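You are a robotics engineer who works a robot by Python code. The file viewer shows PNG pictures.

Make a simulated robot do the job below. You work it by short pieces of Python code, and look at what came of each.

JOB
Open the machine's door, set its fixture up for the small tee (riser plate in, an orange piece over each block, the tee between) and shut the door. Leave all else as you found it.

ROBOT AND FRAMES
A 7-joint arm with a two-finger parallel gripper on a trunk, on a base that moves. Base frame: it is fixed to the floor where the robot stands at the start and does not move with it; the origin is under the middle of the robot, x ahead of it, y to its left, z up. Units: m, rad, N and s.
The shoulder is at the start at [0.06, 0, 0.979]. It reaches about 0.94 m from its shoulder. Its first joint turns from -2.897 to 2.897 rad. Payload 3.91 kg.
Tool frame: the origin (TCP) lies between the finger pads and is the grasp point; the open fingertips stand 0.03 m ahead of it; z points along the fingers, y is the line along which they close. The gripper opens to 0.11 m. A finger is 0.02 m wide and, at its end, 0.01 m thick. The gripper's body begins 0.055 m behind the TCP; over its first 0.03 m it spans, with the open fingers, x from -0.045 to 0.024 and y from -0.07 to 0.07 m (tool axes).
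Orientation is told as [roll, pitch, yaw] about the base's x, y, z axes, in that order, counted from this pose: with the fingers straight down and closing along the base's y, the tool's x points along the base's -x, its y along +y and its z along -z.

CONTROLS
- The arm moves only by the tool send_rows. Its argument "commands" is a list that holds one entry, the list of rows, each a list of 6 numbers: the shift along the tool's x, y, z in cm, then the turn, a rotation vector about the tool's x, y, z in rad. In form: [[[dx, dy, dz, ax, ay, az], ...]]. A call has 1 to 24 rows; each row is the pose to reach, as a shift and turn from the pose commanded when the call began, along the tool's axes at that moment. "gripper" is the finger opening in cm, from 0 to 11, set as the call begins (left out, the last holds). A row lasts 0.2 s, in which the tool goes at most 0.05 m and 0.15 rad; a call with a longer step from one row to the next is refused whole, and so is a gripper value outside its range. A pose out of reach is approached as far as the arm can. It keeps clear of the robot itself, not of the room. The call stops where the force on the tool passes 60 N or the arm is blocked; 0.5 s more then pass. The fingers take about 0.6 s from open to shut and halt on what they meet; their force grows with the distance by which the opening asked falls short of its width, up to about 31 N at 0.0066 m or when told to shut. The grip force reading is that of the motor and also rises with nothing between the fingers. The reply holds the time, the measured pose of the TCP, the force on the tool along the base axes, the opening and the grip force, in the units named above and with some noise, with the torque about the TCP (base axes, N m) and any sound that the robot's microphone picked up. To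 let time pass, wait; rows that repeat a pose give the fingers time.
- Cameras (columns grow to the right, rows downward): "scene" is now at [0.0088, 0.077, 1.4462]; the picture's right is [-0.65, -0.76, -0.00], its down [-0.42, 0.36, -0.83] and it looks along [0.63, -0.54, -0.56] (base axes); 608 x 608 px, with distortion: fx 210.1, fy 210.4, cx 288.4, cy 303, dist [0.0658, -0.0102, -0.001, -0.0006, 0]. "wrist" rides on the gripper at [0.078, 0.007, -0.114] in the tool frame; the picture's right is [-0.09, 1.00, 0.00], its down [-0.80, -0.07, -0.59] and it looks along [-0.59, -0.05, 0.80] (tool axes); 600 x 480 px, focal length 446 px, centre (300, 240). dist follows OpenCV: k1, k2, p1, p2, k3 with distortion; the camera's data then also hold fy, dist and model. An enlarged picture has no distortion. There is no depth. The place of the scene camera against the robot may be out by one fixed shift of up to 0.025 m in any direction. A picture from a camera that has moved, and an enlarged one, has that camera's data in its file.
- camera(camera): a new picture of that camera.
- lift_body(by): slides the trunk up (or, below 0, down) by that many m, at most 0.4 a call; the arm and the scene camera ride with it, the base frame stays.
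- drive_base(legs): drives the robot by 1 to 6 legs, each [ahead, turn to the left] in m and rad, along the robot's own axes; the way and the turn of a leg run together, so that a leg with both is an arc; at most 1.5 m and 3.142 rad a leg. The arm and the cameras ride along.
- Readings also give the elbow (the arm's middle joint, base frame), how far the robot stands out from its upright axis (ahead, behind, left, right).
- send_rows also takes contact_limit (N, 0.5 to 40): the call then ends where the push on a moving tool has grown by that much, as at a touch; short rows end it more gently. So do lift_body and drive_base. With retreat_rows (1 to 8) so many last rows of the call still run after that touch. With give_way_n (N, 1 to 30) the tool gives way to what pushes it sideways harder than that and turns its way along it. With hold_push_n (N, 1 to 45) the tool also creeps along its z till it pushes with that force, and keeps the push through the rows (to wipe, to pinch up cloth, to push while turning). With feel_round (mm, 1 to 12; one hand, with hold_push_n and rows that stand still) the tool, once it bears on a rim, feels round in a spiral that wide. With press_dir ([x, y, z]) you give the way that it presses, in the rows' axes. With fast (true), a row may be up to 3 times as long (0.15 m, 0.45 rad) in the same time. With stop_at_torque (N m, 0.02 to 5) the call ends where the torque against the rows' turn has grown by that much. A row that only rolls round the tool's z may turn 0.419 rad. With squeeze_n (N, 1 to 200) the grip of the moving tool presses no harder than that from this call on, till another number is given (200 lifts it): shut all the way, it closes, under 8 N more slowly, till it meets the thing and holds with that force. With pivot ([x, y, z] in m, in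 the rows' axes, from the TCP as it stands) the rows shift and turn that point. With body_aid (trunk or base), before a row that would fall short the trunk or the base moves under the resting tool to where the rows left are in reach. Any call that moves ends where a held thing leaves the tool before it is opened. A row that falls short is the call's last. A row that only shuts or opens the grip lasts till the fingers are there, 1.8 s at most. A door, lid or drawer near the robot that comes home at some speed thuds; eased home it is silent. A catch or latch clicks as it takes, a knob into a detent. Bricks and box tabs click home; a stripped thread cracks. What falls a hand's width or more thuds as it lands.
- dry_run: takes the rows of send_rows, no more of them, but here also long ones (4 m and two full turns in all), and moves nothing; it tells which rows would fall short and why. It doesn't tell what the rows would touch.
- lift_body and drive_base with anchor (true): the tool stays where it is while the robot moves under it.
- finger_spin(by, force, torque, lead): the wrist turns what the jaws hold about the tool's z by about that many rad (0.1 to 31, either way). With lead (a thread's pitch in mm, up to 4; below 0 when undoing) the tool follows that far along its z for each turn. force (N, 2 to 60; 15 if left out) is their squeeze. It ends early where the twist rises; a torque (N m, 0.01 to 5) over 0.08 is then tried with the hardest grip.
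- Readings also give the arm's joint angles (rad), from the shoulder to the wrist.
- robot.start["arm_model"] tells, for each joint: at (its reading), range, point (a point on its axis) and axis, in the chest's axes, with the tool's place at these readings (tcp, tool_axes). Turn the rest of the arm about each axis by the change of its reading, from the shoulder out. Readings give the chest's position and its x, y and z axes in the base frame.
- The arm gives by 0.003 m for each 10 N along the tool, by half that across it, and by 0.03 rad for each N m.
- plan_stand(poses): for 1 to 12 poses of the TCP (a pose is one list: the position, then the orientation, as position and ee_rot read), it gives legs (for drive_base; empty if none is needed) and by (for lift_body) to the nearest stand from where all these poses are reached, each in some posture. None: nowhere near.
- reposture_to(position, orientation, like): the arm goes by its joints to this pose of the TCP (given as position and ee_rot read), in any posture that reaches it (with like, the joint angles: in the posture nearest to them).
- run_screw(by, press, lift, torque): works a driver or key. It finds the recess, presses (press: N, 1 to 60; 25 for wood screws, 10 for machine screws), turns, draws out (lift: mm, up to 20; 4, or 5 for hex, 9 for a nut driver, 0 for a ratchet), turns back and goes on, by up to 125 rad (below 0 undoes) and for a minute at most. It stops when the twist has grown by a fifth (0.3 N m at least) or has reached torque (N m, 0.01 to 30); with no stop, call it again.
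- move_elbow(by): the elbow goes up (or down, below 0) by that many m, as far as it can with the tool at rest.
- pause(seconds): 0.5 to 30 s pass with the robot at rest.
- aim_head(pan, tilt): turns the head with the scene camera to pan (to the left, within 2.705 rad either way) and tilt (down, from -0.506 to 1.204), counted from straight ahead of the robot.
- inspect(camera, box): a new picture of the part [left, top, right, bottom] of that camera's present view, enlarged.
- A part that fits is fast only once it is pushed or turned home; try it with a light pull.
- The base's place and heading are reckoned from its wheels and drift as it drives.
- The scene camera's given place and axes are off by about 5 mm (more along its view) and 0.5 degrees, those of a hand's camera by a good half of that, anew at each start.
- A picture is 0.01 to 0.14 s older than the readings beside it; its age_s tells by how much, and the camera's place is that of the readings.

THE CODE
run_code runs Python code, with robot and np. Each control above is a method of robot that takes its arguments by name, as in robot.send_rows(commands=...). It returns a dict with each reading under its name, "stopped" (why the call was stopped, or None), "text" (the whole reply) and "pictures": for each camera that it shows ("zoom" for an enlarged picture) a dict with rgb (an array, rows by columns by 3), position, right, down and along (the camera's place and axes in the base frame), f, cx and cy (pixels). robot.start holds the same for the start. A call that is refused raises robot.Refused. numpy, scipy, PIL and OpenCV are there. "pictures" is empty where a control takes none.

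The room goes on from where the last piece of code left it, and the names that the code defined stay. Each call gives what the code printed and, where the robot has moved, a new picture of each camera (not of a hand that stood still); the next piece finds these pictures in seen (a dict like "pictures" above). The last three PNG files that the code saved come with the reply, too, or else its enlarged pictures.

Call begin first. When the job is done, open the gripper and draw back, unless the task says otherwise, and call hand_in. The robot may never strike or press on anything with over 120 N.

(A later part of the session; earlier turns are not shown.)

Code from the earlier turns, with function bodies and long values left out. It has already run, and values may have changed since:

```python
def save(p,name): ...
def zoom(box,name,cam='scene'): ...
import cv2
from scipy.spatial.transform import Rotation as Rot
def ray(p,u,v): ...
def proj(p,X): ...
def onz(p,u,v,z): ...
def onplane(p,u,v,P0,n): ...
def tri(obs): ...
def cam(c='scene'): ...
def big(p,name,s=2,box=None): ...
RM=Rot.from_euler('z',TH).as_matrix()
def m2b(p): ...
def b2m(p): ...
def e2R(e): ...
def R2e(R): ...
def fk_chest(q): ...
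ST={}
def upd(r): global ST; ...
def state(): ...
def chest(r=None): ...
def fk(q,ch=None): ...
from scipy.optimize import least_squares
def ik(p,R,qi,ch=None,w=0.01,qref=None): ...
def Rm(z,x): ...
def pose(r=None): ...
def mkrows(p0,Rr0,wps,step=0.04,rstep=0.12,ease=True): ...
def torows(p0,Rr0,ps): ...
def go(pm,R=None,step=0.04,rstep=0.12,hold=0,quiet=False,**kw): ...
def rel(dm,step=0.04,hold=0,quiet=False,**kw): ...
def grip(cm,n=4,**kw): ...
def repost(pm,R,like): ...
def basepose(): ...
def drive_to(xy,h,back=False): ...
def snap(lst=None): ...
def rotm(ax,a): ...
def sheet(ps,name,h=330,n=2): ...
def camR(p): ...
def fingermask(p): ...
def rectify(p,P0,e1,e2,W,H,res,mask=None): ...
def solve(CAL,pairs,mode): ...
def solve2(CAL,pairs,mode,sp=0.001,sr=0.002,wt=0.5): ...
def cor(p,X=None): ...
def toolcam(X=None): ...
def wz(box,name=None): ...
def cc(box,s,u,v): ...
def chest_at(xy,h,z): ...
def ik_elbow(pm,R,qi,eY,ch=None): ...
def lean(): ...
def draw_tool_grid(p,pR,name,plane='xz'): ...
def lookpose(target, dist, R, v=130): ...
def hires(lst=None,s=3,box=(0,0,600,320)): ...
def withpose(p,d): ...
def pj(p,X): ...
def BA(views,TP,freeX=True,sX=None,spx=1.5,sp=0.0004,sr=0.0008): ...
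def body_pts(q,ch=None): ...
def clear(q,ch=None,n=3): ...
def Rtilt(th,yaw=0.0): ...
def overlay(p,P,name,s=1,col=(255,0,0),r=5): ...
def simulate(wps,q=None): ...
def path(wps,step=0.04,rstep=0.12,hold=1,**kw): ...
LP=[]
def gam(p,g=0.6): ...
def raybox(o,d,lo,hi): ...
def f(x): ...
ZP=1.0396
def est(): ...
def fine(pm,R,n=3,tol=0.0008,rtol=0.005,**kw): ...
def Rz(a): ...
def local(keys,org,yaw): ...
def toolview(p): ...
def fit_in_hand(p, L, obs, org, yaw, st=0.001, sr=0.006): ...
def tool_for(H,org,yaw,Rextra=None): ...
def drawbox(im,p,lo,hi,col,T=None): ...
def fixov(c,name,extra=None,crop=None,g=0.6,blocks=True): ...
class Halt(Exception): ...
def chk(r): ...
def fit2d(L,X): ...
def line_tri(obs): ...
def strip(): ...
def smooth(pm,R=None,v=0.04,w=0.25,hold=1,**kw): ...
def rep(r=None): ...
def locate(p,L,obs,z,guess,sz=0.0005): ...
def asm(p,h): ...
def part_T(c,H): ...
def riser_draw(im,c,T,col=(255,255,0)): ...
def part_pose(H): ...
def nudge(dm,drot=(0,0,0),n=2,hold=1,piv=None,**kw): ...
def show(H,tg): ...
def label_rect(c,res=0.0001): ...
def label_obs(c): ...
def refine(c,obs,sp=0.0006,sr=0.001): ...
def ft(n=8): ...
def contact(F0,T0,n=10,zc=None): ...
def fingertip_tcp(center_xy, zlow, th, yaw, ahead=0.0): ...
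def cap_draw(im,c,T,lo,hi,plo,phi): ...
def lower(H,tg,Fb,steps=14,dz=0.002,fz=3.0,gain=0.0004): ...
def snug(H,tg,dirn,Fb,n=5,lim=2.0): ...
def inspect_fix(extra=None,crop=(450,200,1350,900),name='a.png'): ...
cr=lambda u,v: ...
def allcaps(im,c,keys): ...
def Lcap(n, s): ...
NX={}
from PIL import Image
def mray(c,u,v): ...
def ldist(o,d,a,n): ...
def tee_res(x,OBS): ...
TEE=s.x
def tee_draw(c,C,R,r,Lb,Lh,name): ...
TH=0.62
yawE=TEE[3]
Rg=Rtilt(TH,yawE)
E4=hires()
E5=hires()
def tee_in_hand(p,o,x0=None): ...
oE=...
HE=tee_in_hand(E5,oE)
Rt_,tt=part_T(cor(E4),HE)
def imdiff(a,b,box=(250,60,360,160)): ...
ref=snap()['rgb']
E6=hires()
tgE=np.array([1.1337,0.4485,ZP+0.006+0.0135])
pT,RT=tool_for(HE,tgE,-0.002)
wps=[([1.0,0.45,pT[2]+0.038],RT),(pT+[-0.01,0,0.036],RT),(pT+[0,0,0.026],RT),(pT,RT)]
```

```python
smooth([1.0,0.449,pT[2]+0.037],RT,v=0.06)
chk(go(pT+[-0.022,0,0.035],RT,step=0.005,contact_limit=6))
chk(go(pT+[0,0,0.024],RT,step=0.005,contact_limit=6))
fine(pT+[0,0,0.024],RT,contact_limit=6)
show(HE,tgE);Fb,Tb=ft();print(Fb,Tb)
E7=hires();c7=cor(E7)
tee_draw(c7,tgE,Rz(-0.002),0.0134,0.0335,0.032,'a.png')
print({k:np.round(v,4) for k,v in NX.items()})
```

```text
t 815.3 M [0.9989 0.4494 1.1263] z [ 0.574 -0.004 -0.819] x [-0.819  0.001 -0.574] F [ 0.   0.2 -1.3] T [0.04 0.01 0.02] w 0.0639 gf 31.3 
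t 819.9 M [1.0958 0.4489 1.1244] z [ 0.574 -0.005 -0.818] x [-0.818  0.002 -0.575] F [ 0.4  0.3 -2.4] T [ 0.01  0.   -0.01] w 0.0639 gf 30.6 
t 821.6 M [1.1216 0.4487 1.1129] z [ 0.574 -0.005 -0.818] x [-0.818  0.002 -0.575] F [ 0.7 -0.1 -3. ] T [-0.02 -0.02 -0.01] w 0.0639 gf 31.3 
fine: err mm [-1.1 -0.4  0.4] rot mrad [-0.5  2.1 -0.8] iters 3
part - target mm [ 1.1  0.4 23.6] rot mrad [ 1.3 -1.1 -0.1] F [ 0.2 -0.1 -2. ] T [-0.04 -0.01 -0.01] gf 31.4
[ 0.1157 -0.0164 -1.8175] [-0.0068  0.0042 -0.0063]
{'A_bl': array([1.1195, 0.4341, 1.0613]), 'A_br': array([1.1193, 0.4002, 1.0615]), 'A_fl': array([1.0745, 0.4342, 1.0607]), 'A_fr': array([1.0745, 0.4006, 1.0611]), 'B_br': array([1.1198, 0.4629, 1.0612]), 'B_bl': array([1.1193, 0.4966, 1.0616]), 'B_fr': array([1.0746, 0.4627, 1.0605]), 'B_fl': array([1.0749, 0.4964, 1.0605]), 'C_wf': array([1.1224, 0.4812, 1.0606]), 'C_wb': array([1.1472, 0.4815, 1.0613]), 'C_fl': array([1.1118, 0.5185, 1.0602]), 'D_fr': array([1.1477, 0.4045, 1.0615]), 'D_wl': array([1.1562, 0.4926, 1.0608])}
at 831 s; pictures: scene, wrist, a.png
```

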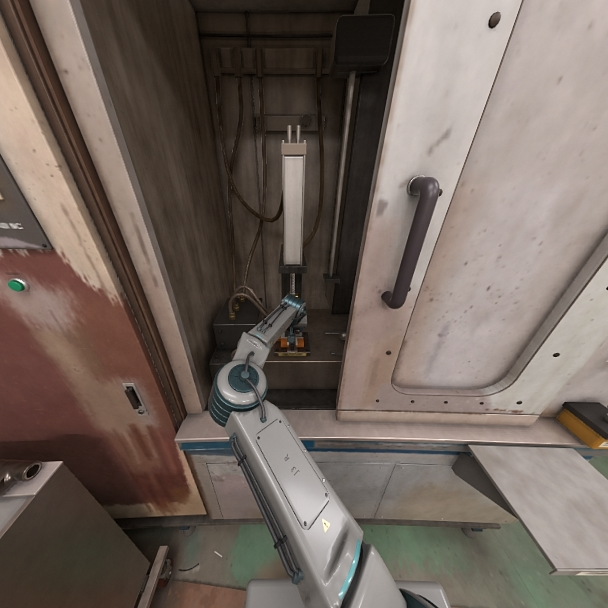

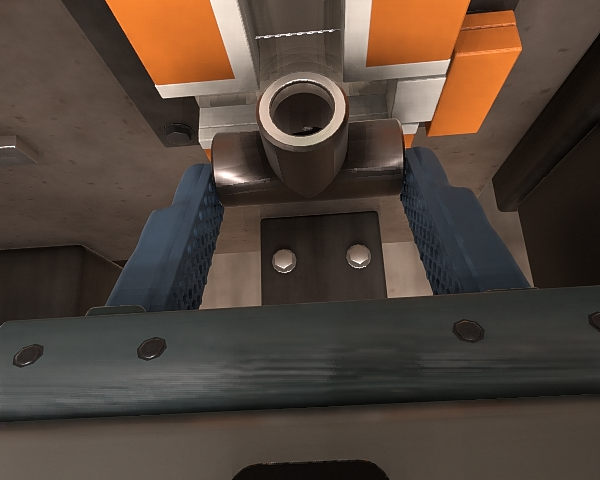

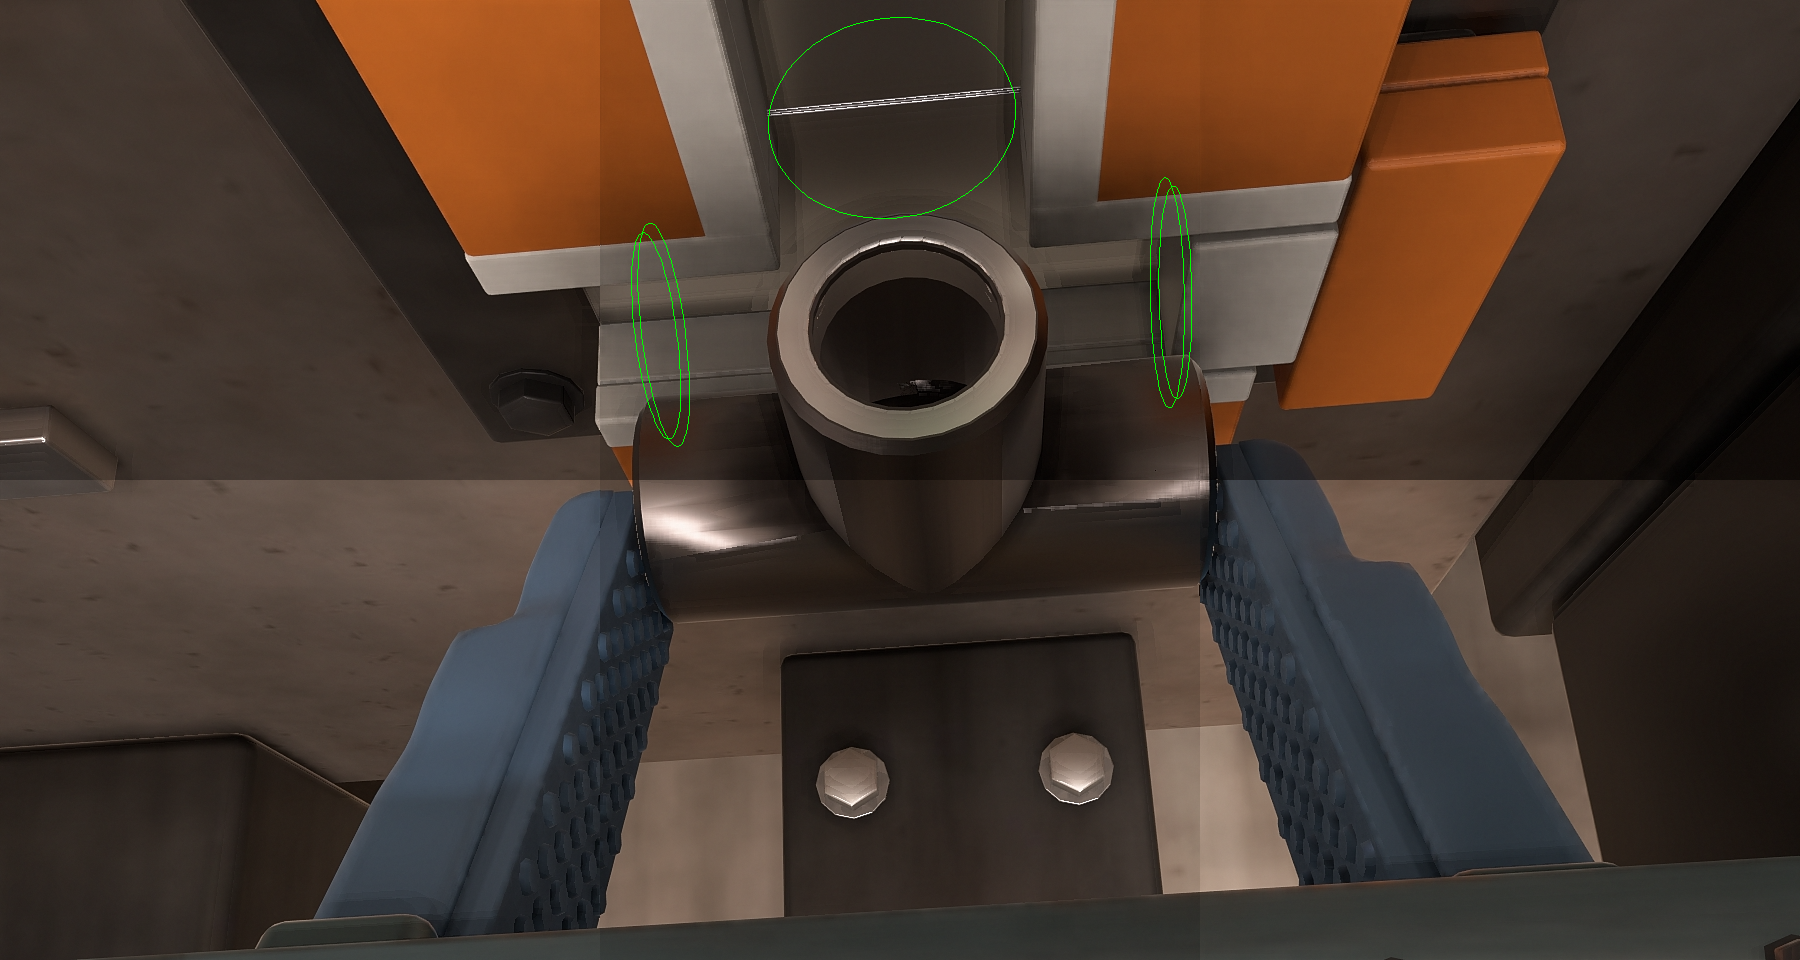

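```python
for k,v in NX.items(): print(k,pj(c7,m2b(v))[0].round(0))
im=gam(c7,0.75)['rgb'].copy()
for k,v in NX.items():
    u=pj(c7,m2b(v))[0];cv2.circle(im,(int(round(u[0])),int(round(u[1]))),5,(255,0,0),1)
Image.fromarray(im[150:500,420:900]).resize((1440,1050),Image.LANCZOS).save('a.png')
Image.fromarray(im[150:500,960:1440]).resize((1440,1050),Image.LANCZOS).save('b.png')
```

```text
A_bl [779. 268.]
A_br [487. 294.]
A_fl [691. -85.]
A_fr [293. -42.]
B_br [1033.  247.]
B_bl [1338.  221.]
B_fr [1040. -123.]
B_fl [1464. -164.]
C_wf [1193.  243.]
C_wb [1171.  371.]
C_fl [1565.  143.]
D_fr [595. 421.]
D_wl [1245.  399.]
at 831 s; pictures: a.png, b.png
```

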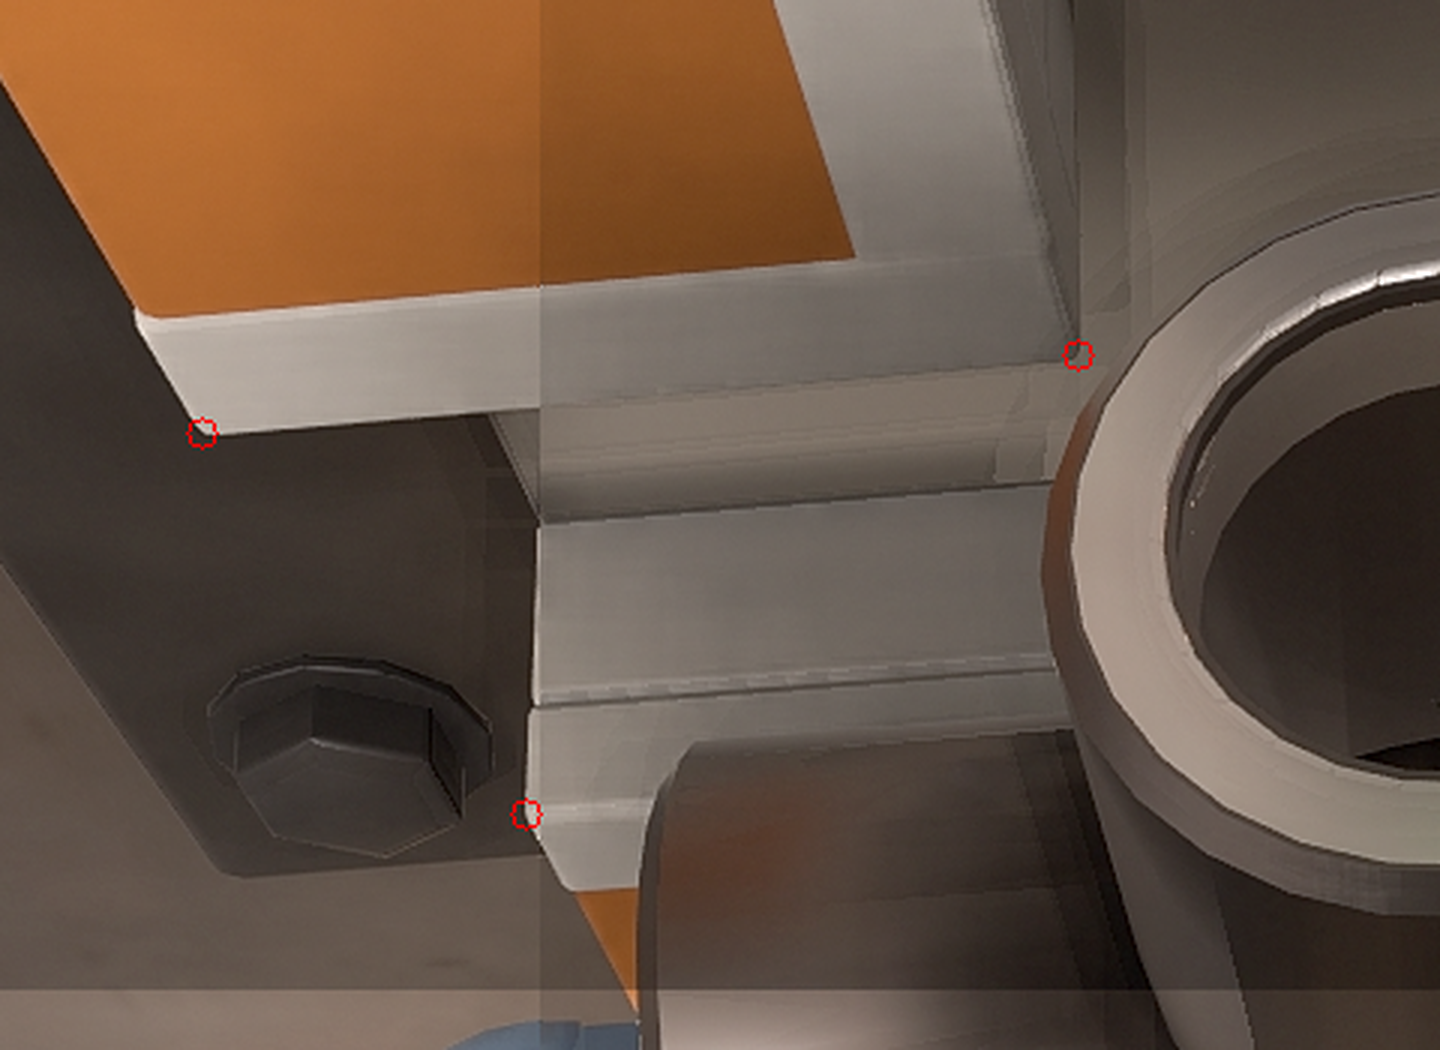

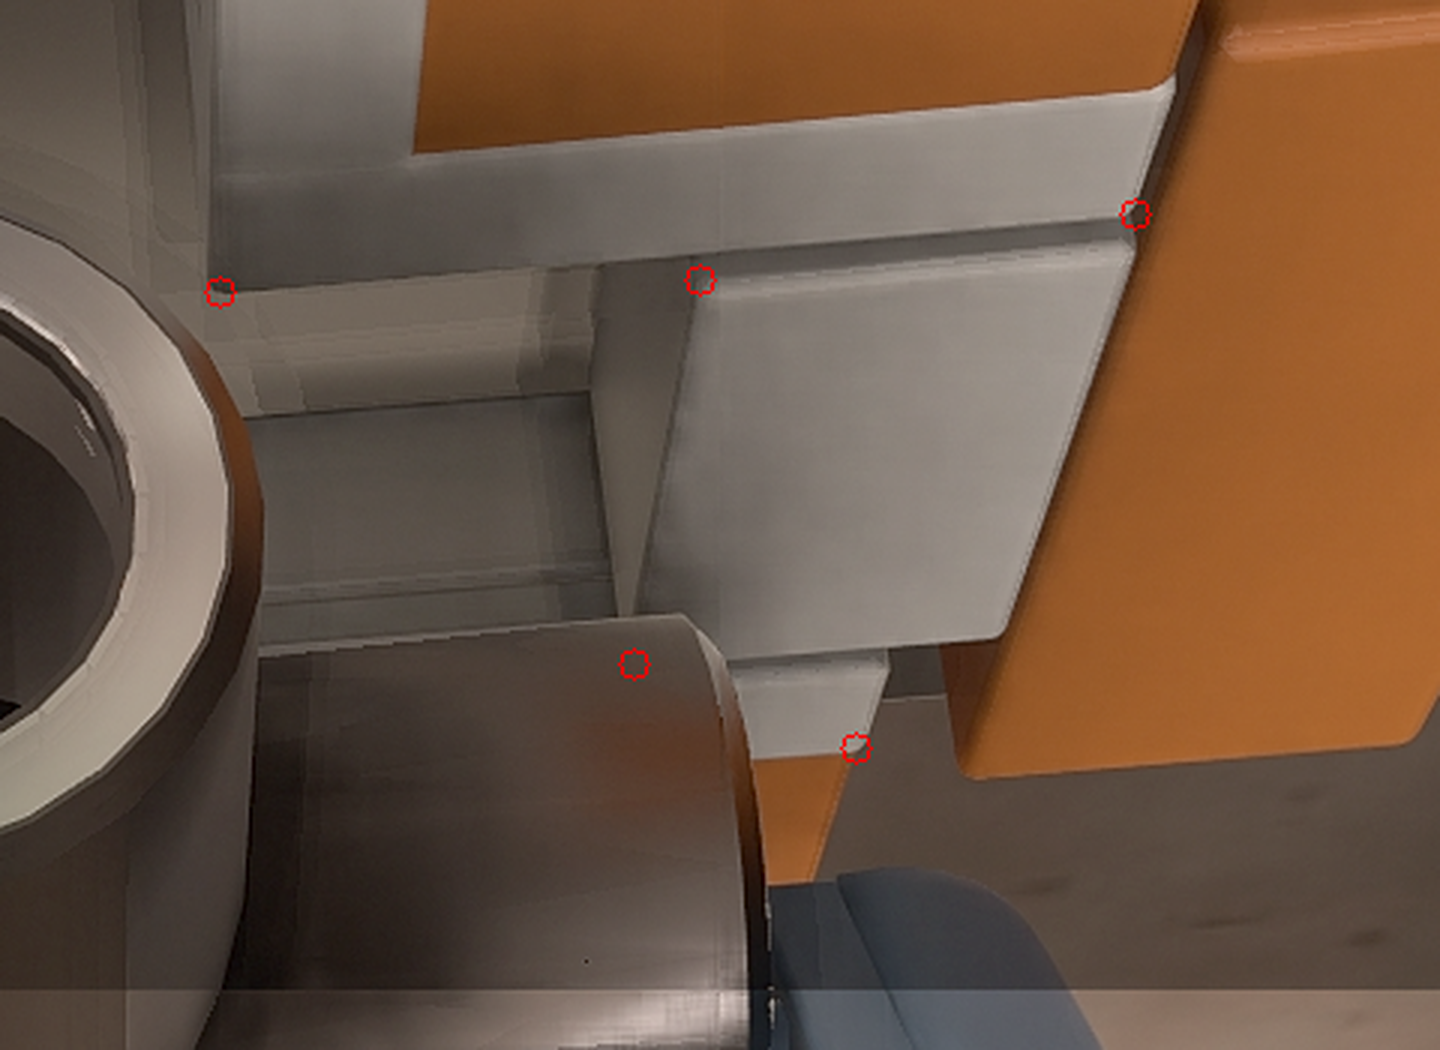

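```python
def stepto(off,cl=4):
    o,e=part_pose(HE);d=tgE+np.array(off)-o
    t,Rr=est();tp,_=pose()
    r=nudge(d+b2m(t)-b2m(tp),n=max(2,int(np.linalg.norm(d)/0.001)),hold=2,contact_limit=cl)
    if r['stopped']: print(r['stopped'])
    show(HE,tgE);return r
for off in [(0,-0.0012,0.020),(0,-0.0012,0.016),(0,-0.0012,0.012),(0,-0.0006,0.009),(0,-0.0003,0.006)]:
    r=stepto(off)
    F=RM.T@np.array(ST['mean force'])-Fb
    if r['stopped'] or np.linalg.norm(F)>1.8: print('touch',F);break
E8=hires();c8=cor(E8)
tee_draw(c8,tgE,Rz(-0.002),0.0134,0.0335,0.032,'a.png')
```

```text
part - target mm [ 0.  -0.1 18.3] rot mrad [ 1.5 -1.9  0.7] F [-0.  -0.2 -1.8] T [ 0.01 -0.01  0.01] gf 31.5
part - target mm [-0.7 -2.7 14.8] rot mrad [ 1.1 -1.4  0. ] F [ 0.1  0.1 -2. ] T [-0.01  0.01 -0.03] gf 30.9
part - target mm [-0.2 -1.  11.7] rot mrad [ 1.7 -1.2  0.2] F [ 0.2  0.  -1.9] T [ 0.01  0.03 -0.01] gf 31.1
part - target mm [-0.8 -0.9  8.2] rot mrad [ 1.3 -0.5 -1.1] F [ 0.2  0.2 -2. ] T [ 0.02 -0.    0.  ] gf 31.4
part - target mm [-0.3 -0.1  6.5] rot mrad [ 0.6 -1.  -1.2] F [ 0.1 -0.1 -2.1] T [-0.05  0.02  0.02] gf 31.1
at 842 s; pictures: scene, wrist, a.png
```

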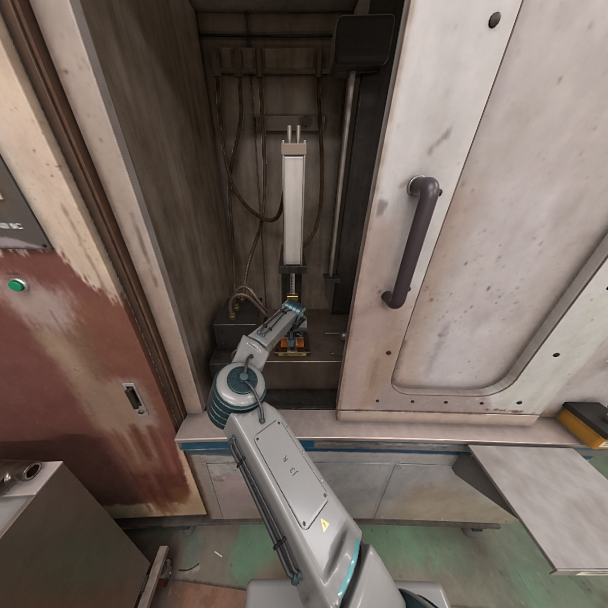

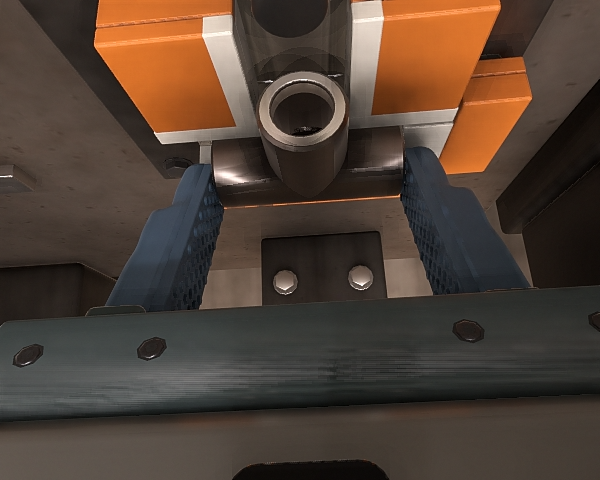

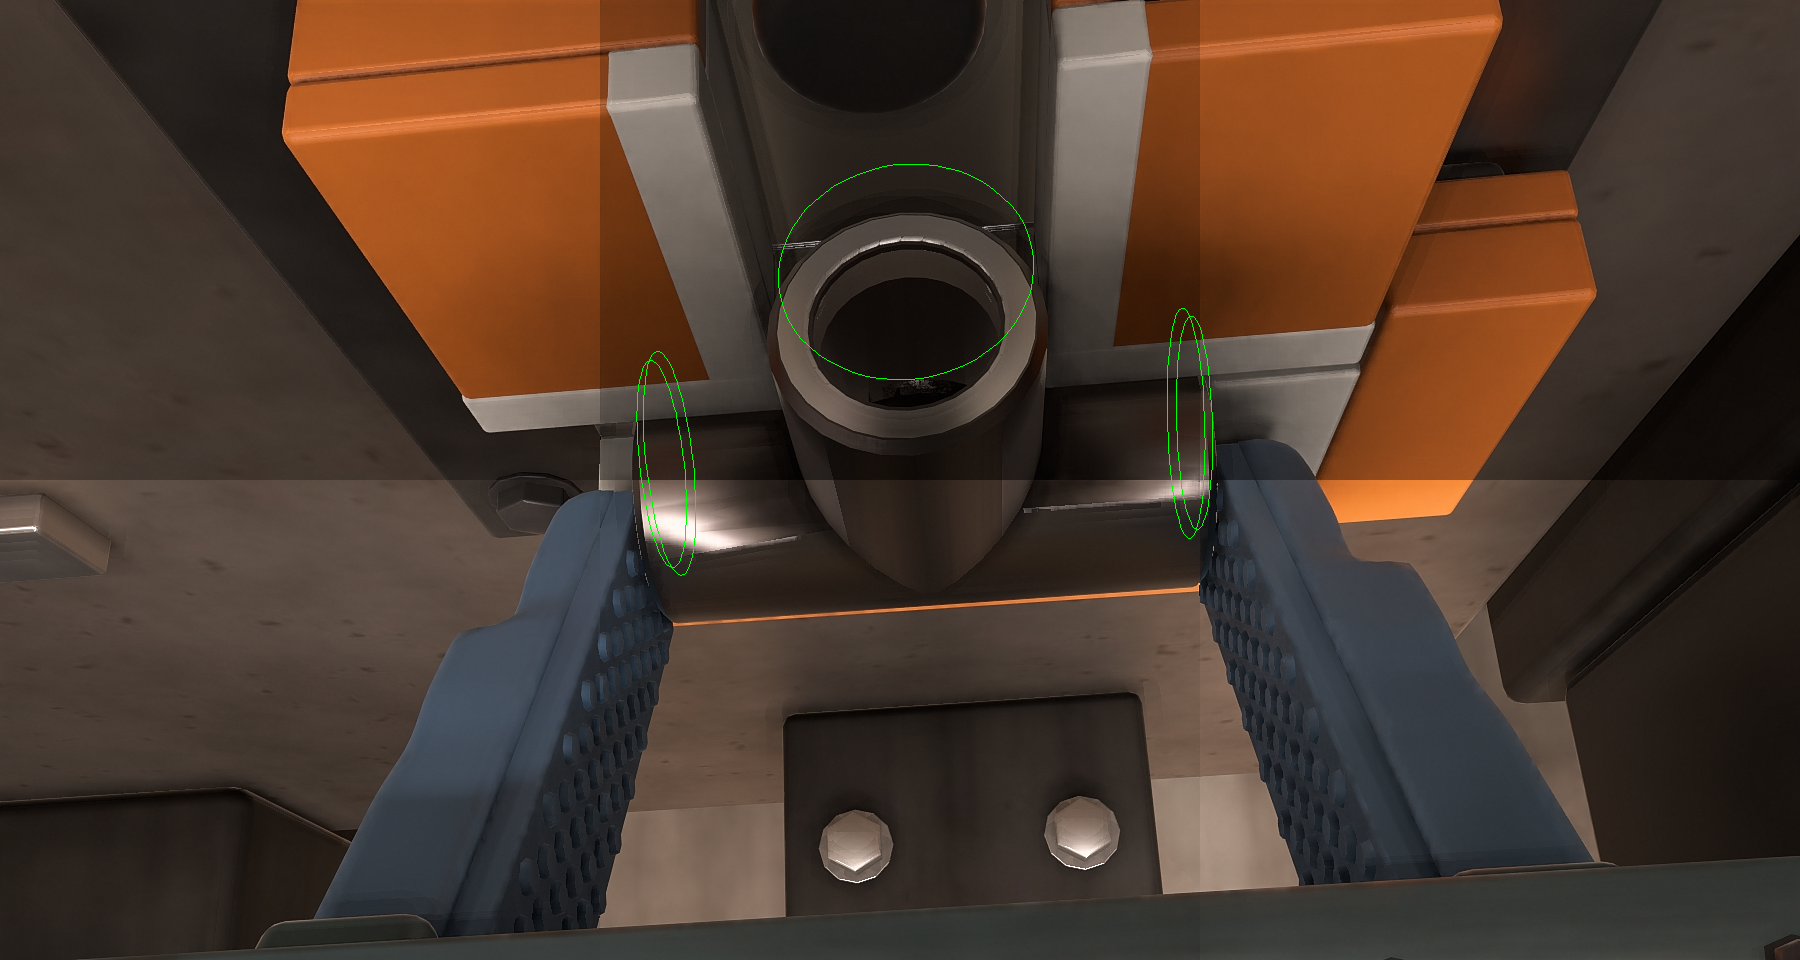

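```python
for i in range(7):
    r=nudge([0.0001 if i<2 else 0,0,-0.001],n=2,hold=2,contact_limit=4)
    d,e=show(HE,tgE)
    F=RM.T@np.array(ST['mean force'])-Fb
    if r['stopped'] or np.linalg.norm(F)>1.3: print('touch',F,r['stopped']);break
print(ft())
E9=hires();c9=cor(E9)
tee_draw(c9,tgE,Rz(-0.002),0.0134,0.0335,0.032,'a.png')
```

```text
part - target mm [-0.8  0.4  5.1] rot mrad [ 0.3 -2.6  1.4] F [ 1.2 -0.1 -0.4] T [-0.03 -0.03  0.04] gf 30.6
touch [ 1.1104 -0.1262  1.3875] None
(array([ 1.7158, -0.1869, -0.4125]), array([-0.0397, -0.0417,  0.0275]))
at 848 s; pictures: scene, wrist, a.png
```

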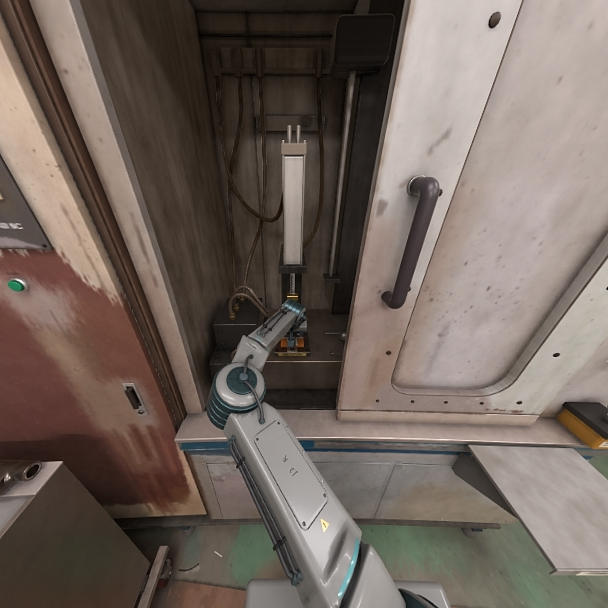

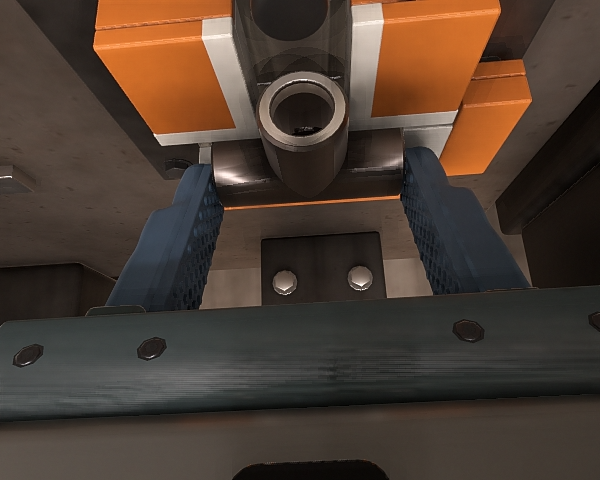

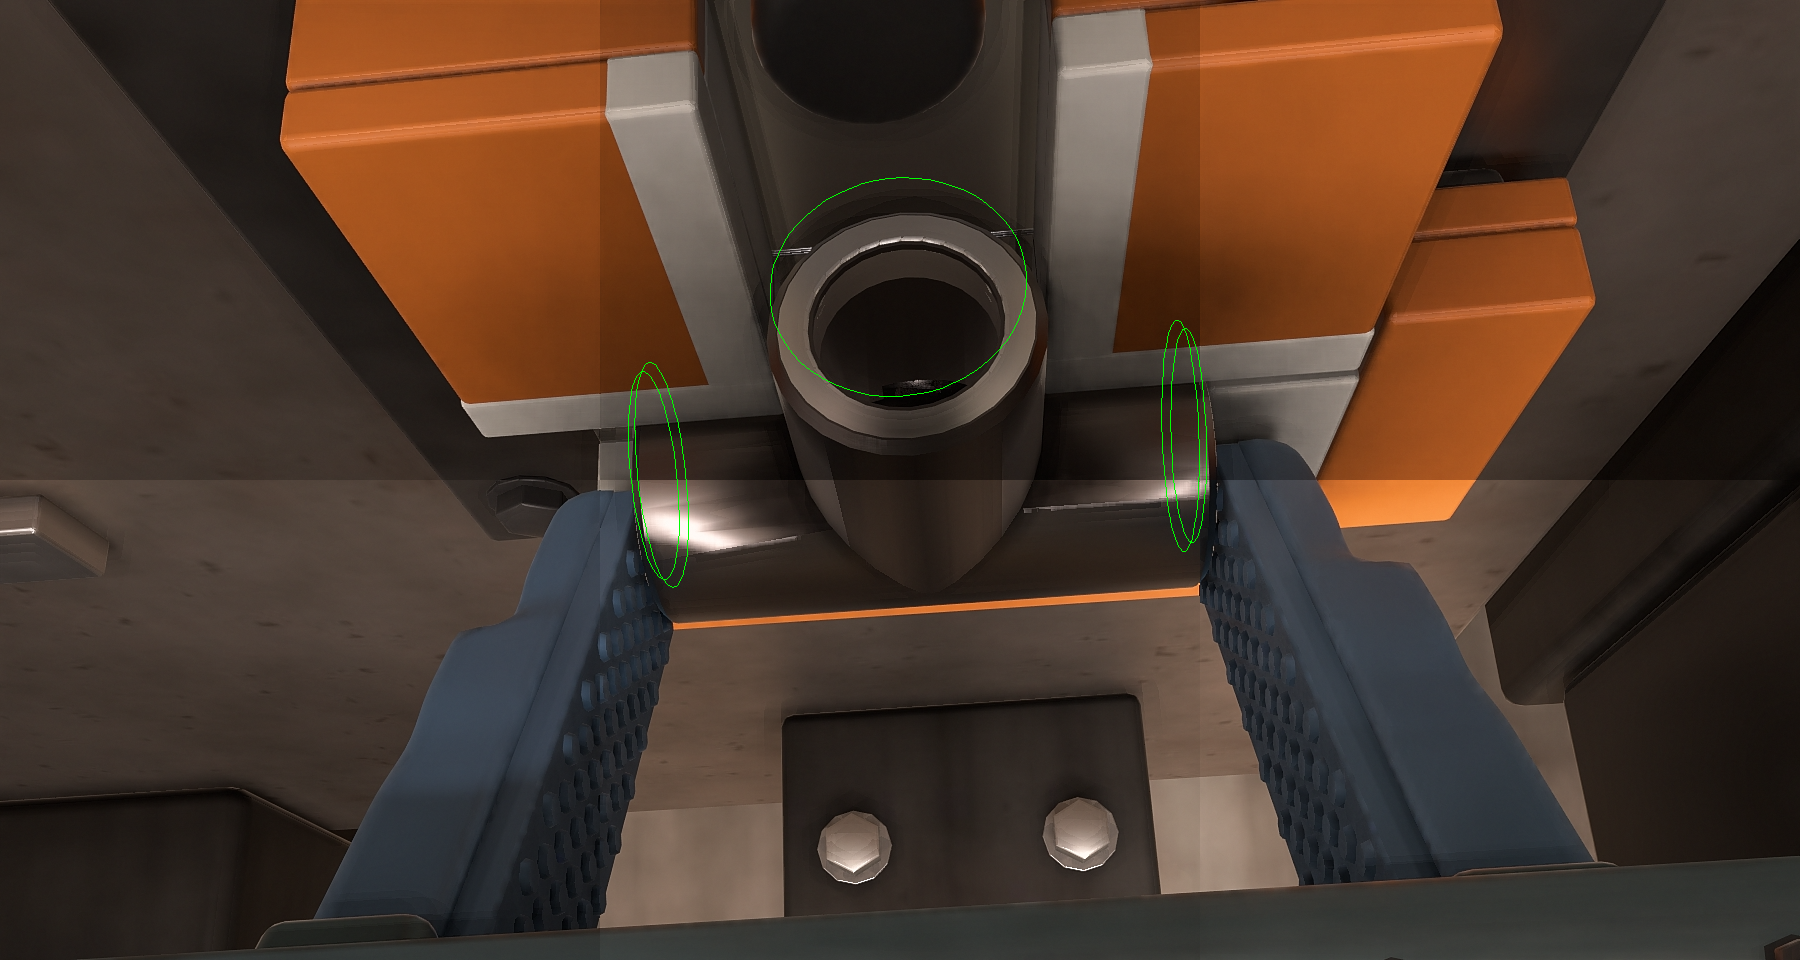

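```python
r=nudge([0.001,-0.0002,0],n=2,hold=2,contact_limit=4);show(HE,tgE)
for i in range(7):
    F=RM.T@np.array(ST['mean force'])-Fb
    lat=np.where(np.abs(F[:2])>0.7,np.clip(F[:2]*0.0004,-0.0007,0.0007),0)
    r=nudge([lat[0],lat[1],-0.001],n=2,hold=2,contact_limit=4)
    d,e=show(HE,tgE)
    F=RM.T@np.array(ST['mean force'])-Fb
    if r['stopped'] or F[2]>1.6: print('touch',F,r['stopped']);break
print(ft())
E9=hires();c9=cor(E9)
tee_draw(c9,tgE,Rz(-0.002),0.0134,0.0335,0.032,'a.png')
```

```text
part - target mm [1.  0.3 4.9] rot mrad [ 0.5 -1.5  0.9] F [ 0.1  0.2 -1.3] T [-0.01  0.01  0.01] gf 30.8
part - target mm [1.  0.3 4.9] rot mrad [ 0.5 -1.5  0.9] F [ 0.4 -0.  -1.7] T [-0.    0.01 -0.02] gf 30.9
part - target mm [-0.4  0.2  2.4] rot mrad [ 1.8 -1.5  0.6] F [-0.1  0.1 -1.6] T [-0.02  0.02  0.  ] gf 31.2
part - target mm [ 0.4 -0.1  2.7] rot mrad [ 1.9 -1.5 -0.3] F [-0.2 -0.  -1.6] T [ 0.   -0.01  0.04] gf 30.4
part - target mm [ 1.1 -0.1  3.2] rot mrad [ 3.6 -3.5 -1.5] F [0.8 1.2 0.3] T [0.1  0.   0.02] gf 30.9
touch [0.7296 1.2027 2.1075] None
(array([0.5139, 0.9641, 0.1363]), array([ 0.0852, -0.0125, -0.0088]))
at 860 s; pictures: scene, wrist, a.png
```

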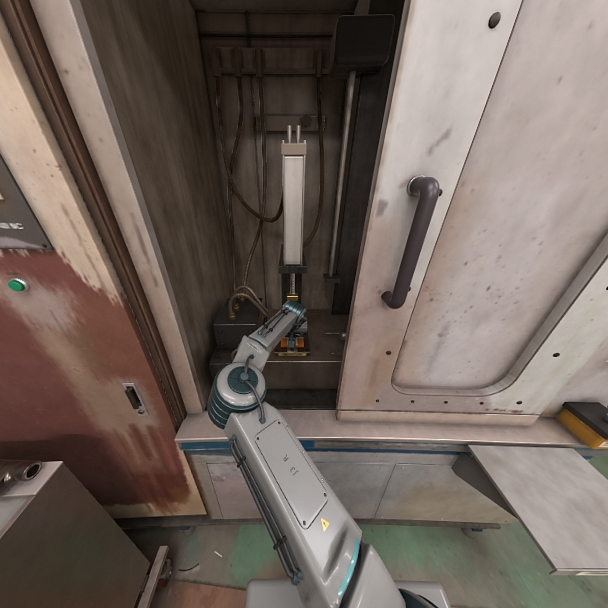

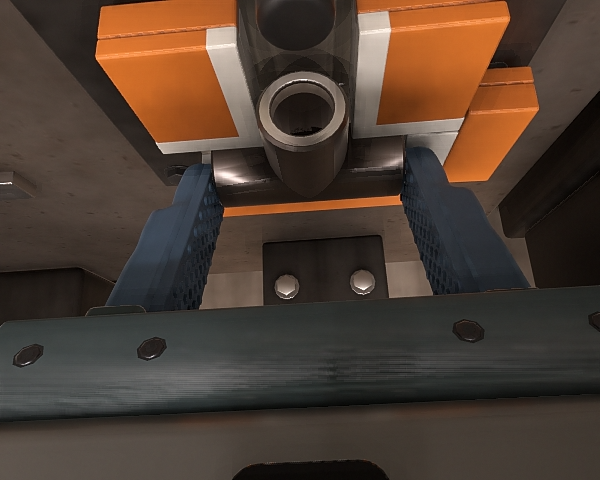

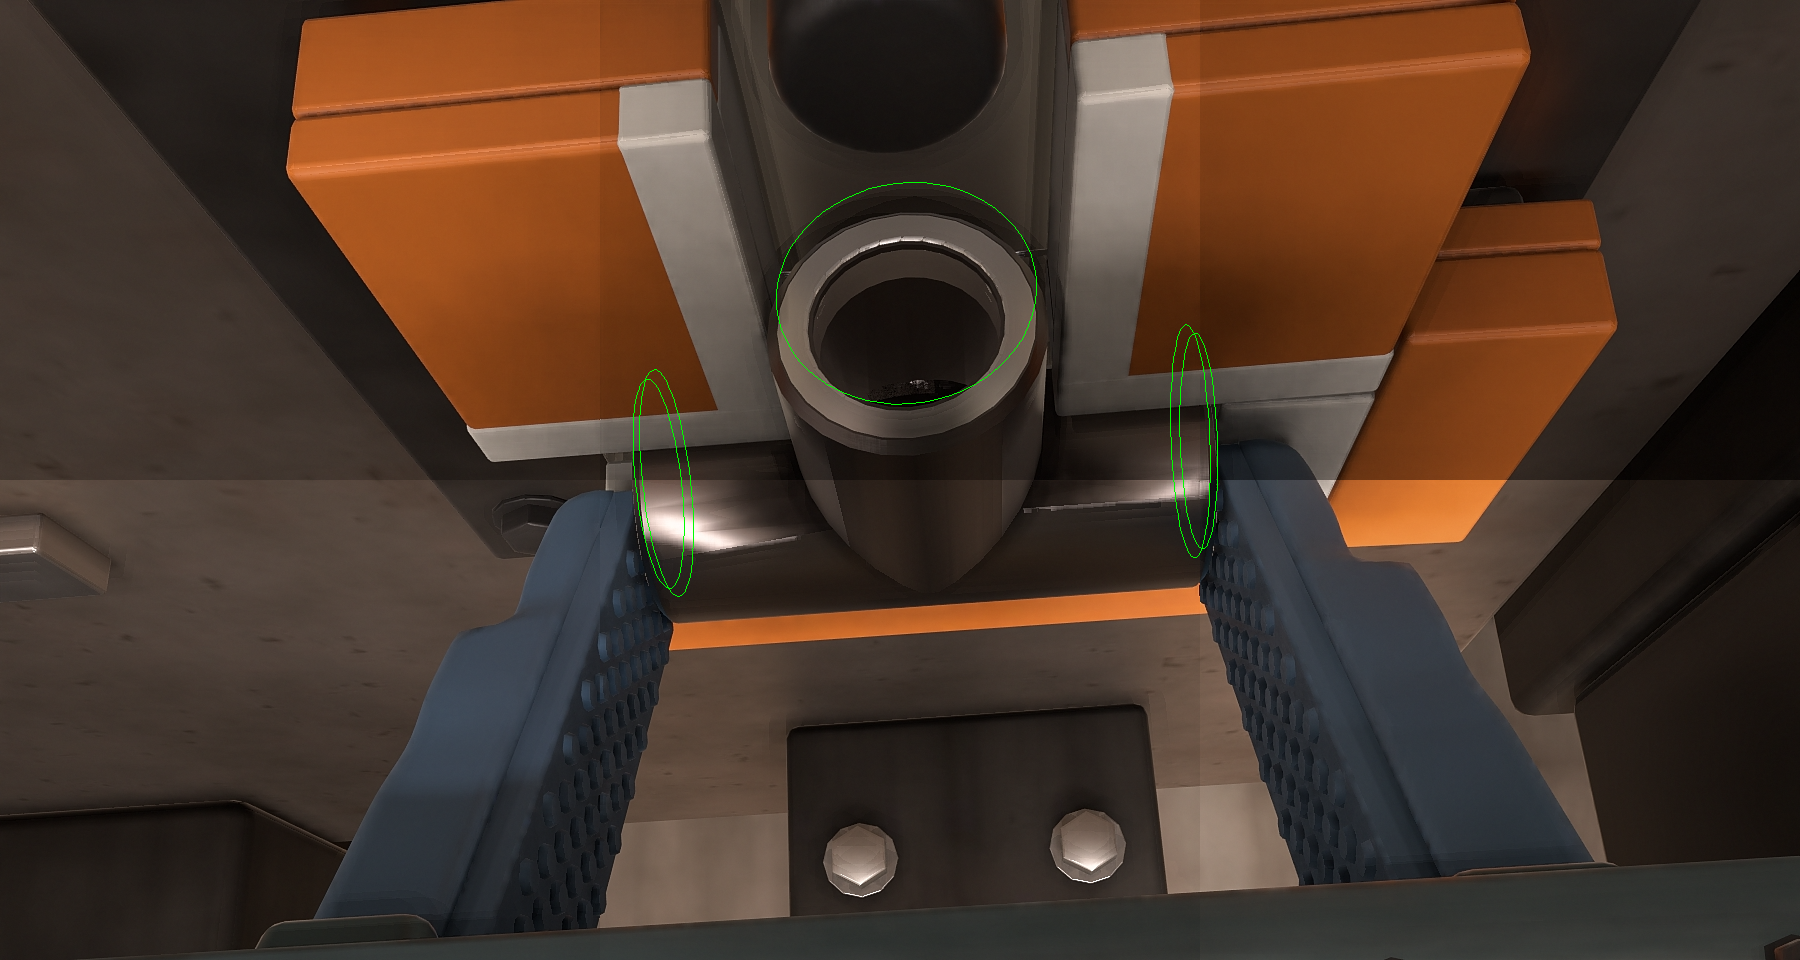

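```python
chk(nudge([0,0.0005,0.0009],n=2,hold=2));show(HE,tgE);print(ft())
r=grip(7.1,n=5);print(r['text'][-400:])
E10=hires();Image.fromarray(E10['rgb']).save('a.png')
print(ft())
```

```text
part - target mm [-0.3 -0.2  2.2] rot mrad [ 3.  -1.9 -0.8] F [-0.3 -0.9  0.8] T [ 0.05 -0.03 -0.03] gf 31.3
(array([ 0.1009, -0.8627,  0.56  ]), array([ 0.0647, -0.0144, -0.0125]))
t 866.8 M [1.1193 0.4497 1.0927] z [ 0.575 -0.009 -0.818] x [-0.818  0.011 -0.575] F [ 0.8 -0.2  1. ] T [ 0.02 -0.03 -0.01] w 0.0709 gf 0.0 
   > mean force: [-0.13, -0.14, 0.97]
3, 0.3142, 1.2679]
joints allow a turn about the tool's z of: [3.491, -2.443]
trunk travel left (down, up): [-0.601, 0.009]
robot x, y, heading: [0.4273, 0.1973, -0.343]
stands out: [0.805, 0.25, 0.326, 0.258]
chest position: [0.4265, 0.1922, 1.1586]
chest axes: [[0.9423, -0.3348, 0.0], [0.3348, 0.9423, -0.0001], [0.0, 0.0001, 1.0]]
head pan, tilt: [0.0, 0.497]
stops so far: 1, the hardest at 76 N
(array([-0.2013,  0.2155,  0.8663]), array([ 0.0254, -0.0044,  0.0075]))
at 871 s; pictures: scene, wrist, a.png
```

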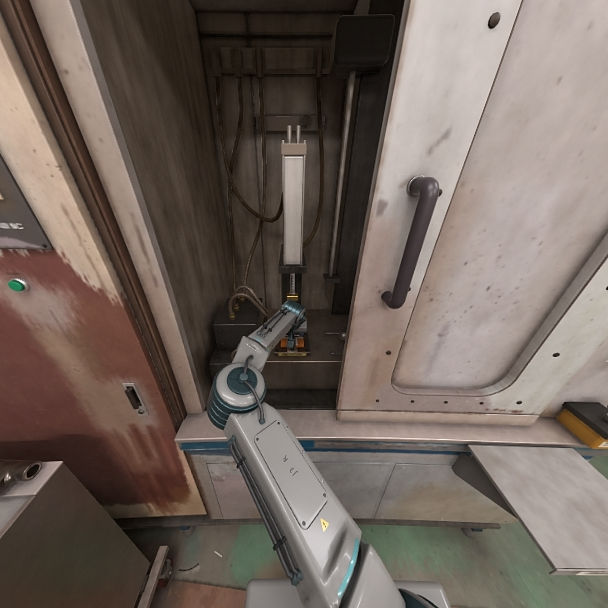

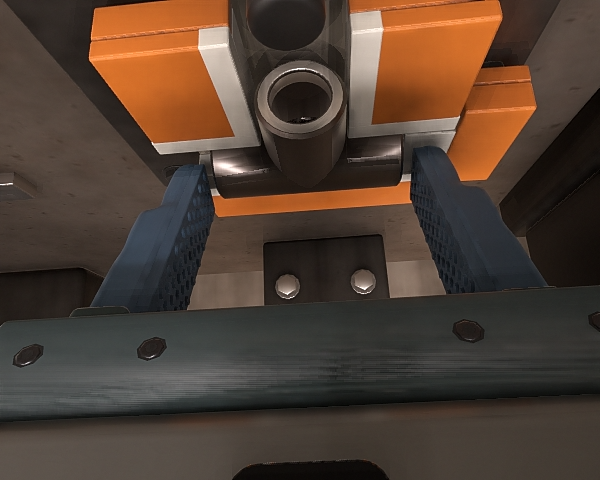

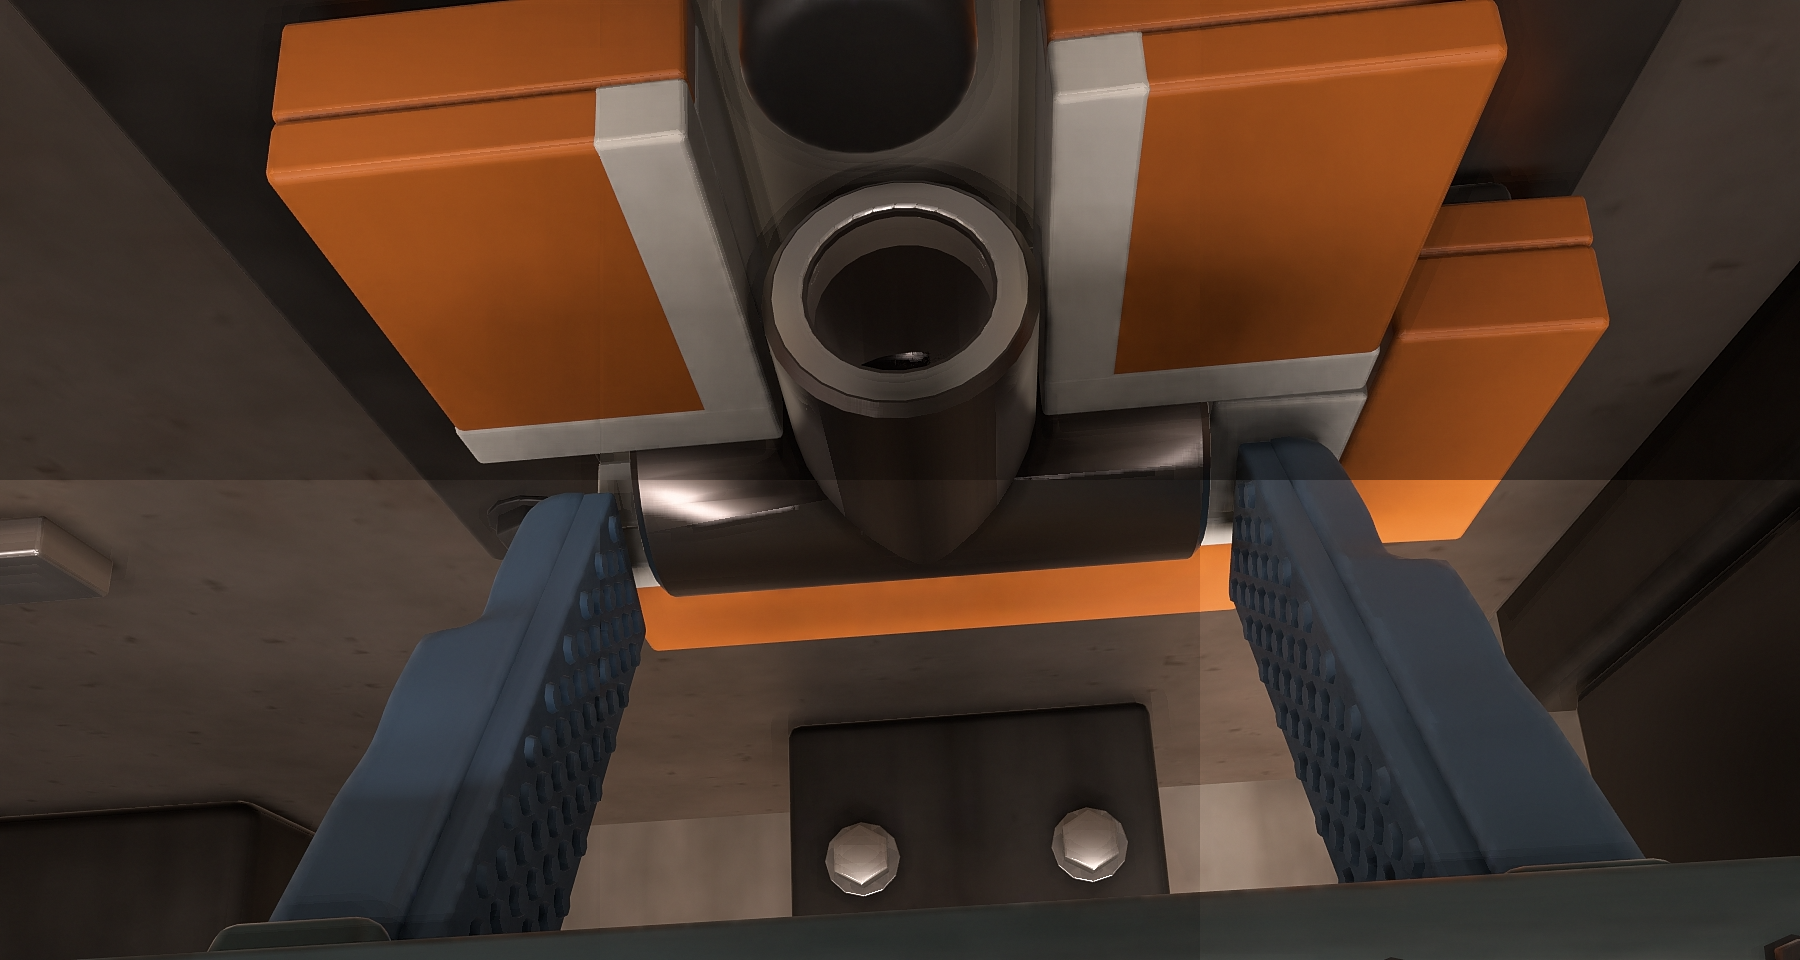

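```python
chk(nudge([0,0,0.006],n=3,hold=1,contact_limit=6))
p=b2m(pose()[0])
chk(go(p+[-0.03,0,0.025],None,step=0.008,contact_limit=6))
print(LP[0],LP[3])
simulate([LP[0],LP[3]])
chk(path([LP[0]],step=0.015,rstep=0.06,hold=2,gripper=11))
G1=hires();g1=cor(G1);tee_draw(gam(g1,0.7),tgE,Rz(-0.002),0.0134,0.0335,0.032,'a.png')
chk(path([LP[3]],step=0.015,rstep=0.06,hold=2))
G2=hires();g2=cor(G2);tee_draw(gam(g2,0.7),tgE,Rz(-0.002),0.0134,0.0335,0.032,'b.png')
```

```text
t 874.5 M [1.0907 0.4495 1.1222] z [ 0.574 -0.011 -0.818] x [-0.818  0.011 -0.575] F [-0.5  0.9  0.1] T [0.03 0.   0.  ] w 0.0708 gf 0.0 
(array([1.0113, 0.4598, 1.159 ]), array([[-0.9144,  0.3307,  0.2335],
       [ 0.3204,  0.9438, -0.0818],
       [-0.2474,  0.    , -0.9689]])) (array([1.0095, 0.4556, 1.139 ]), array([[-0.7218,  0.3307,  0.608 ],
       [ 0.2529,  0.9438, -0.213 ],
       [-0.6442,  0.    , -0.7648]]))
sim end q [ 1.97 -1.11  1.6   1.79  1.6   0.89 -0.78] worst (('hose', 'body', 0.033), array([1.07 , 0.452, 1.13 ]))
t 876.5 M [1.0113 0.4588 1.1608] z [ 0.246 -0.001 -0.969] x [-0.969 -0.003 -0.246] F [-0.2  0.3 -1. ] T [0.06 0.   0.04] w 0.11 gf 0.0 
   > mean force: [-0.37, -0.26, 0.17]
   elbow [0.628 0.574 1.329] [('hose_b', 'body', 0.06), ('hose', 'body', 0.064), ('pad', 'body', 0.072)]
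t 879.1 M [1.009  0.4558 1.1369] z [ 0.641  0.005 -0.767] x [-0.767  0.004 -0.641] F [-0.5  0.2  0.1] T [-0.02  0.    0.01] w 0.11 gf 0.0 
   > mean force: [0.02, -0.15, 0.11]
   elbow [0.567 0.617 1.326] [('hose_b', 'body', 0.085), ('door', 'body', 0.092), ('lbox', 'body', 0.095)]
at 880 s; pictures: scene, wrist, a.png, b.png
```

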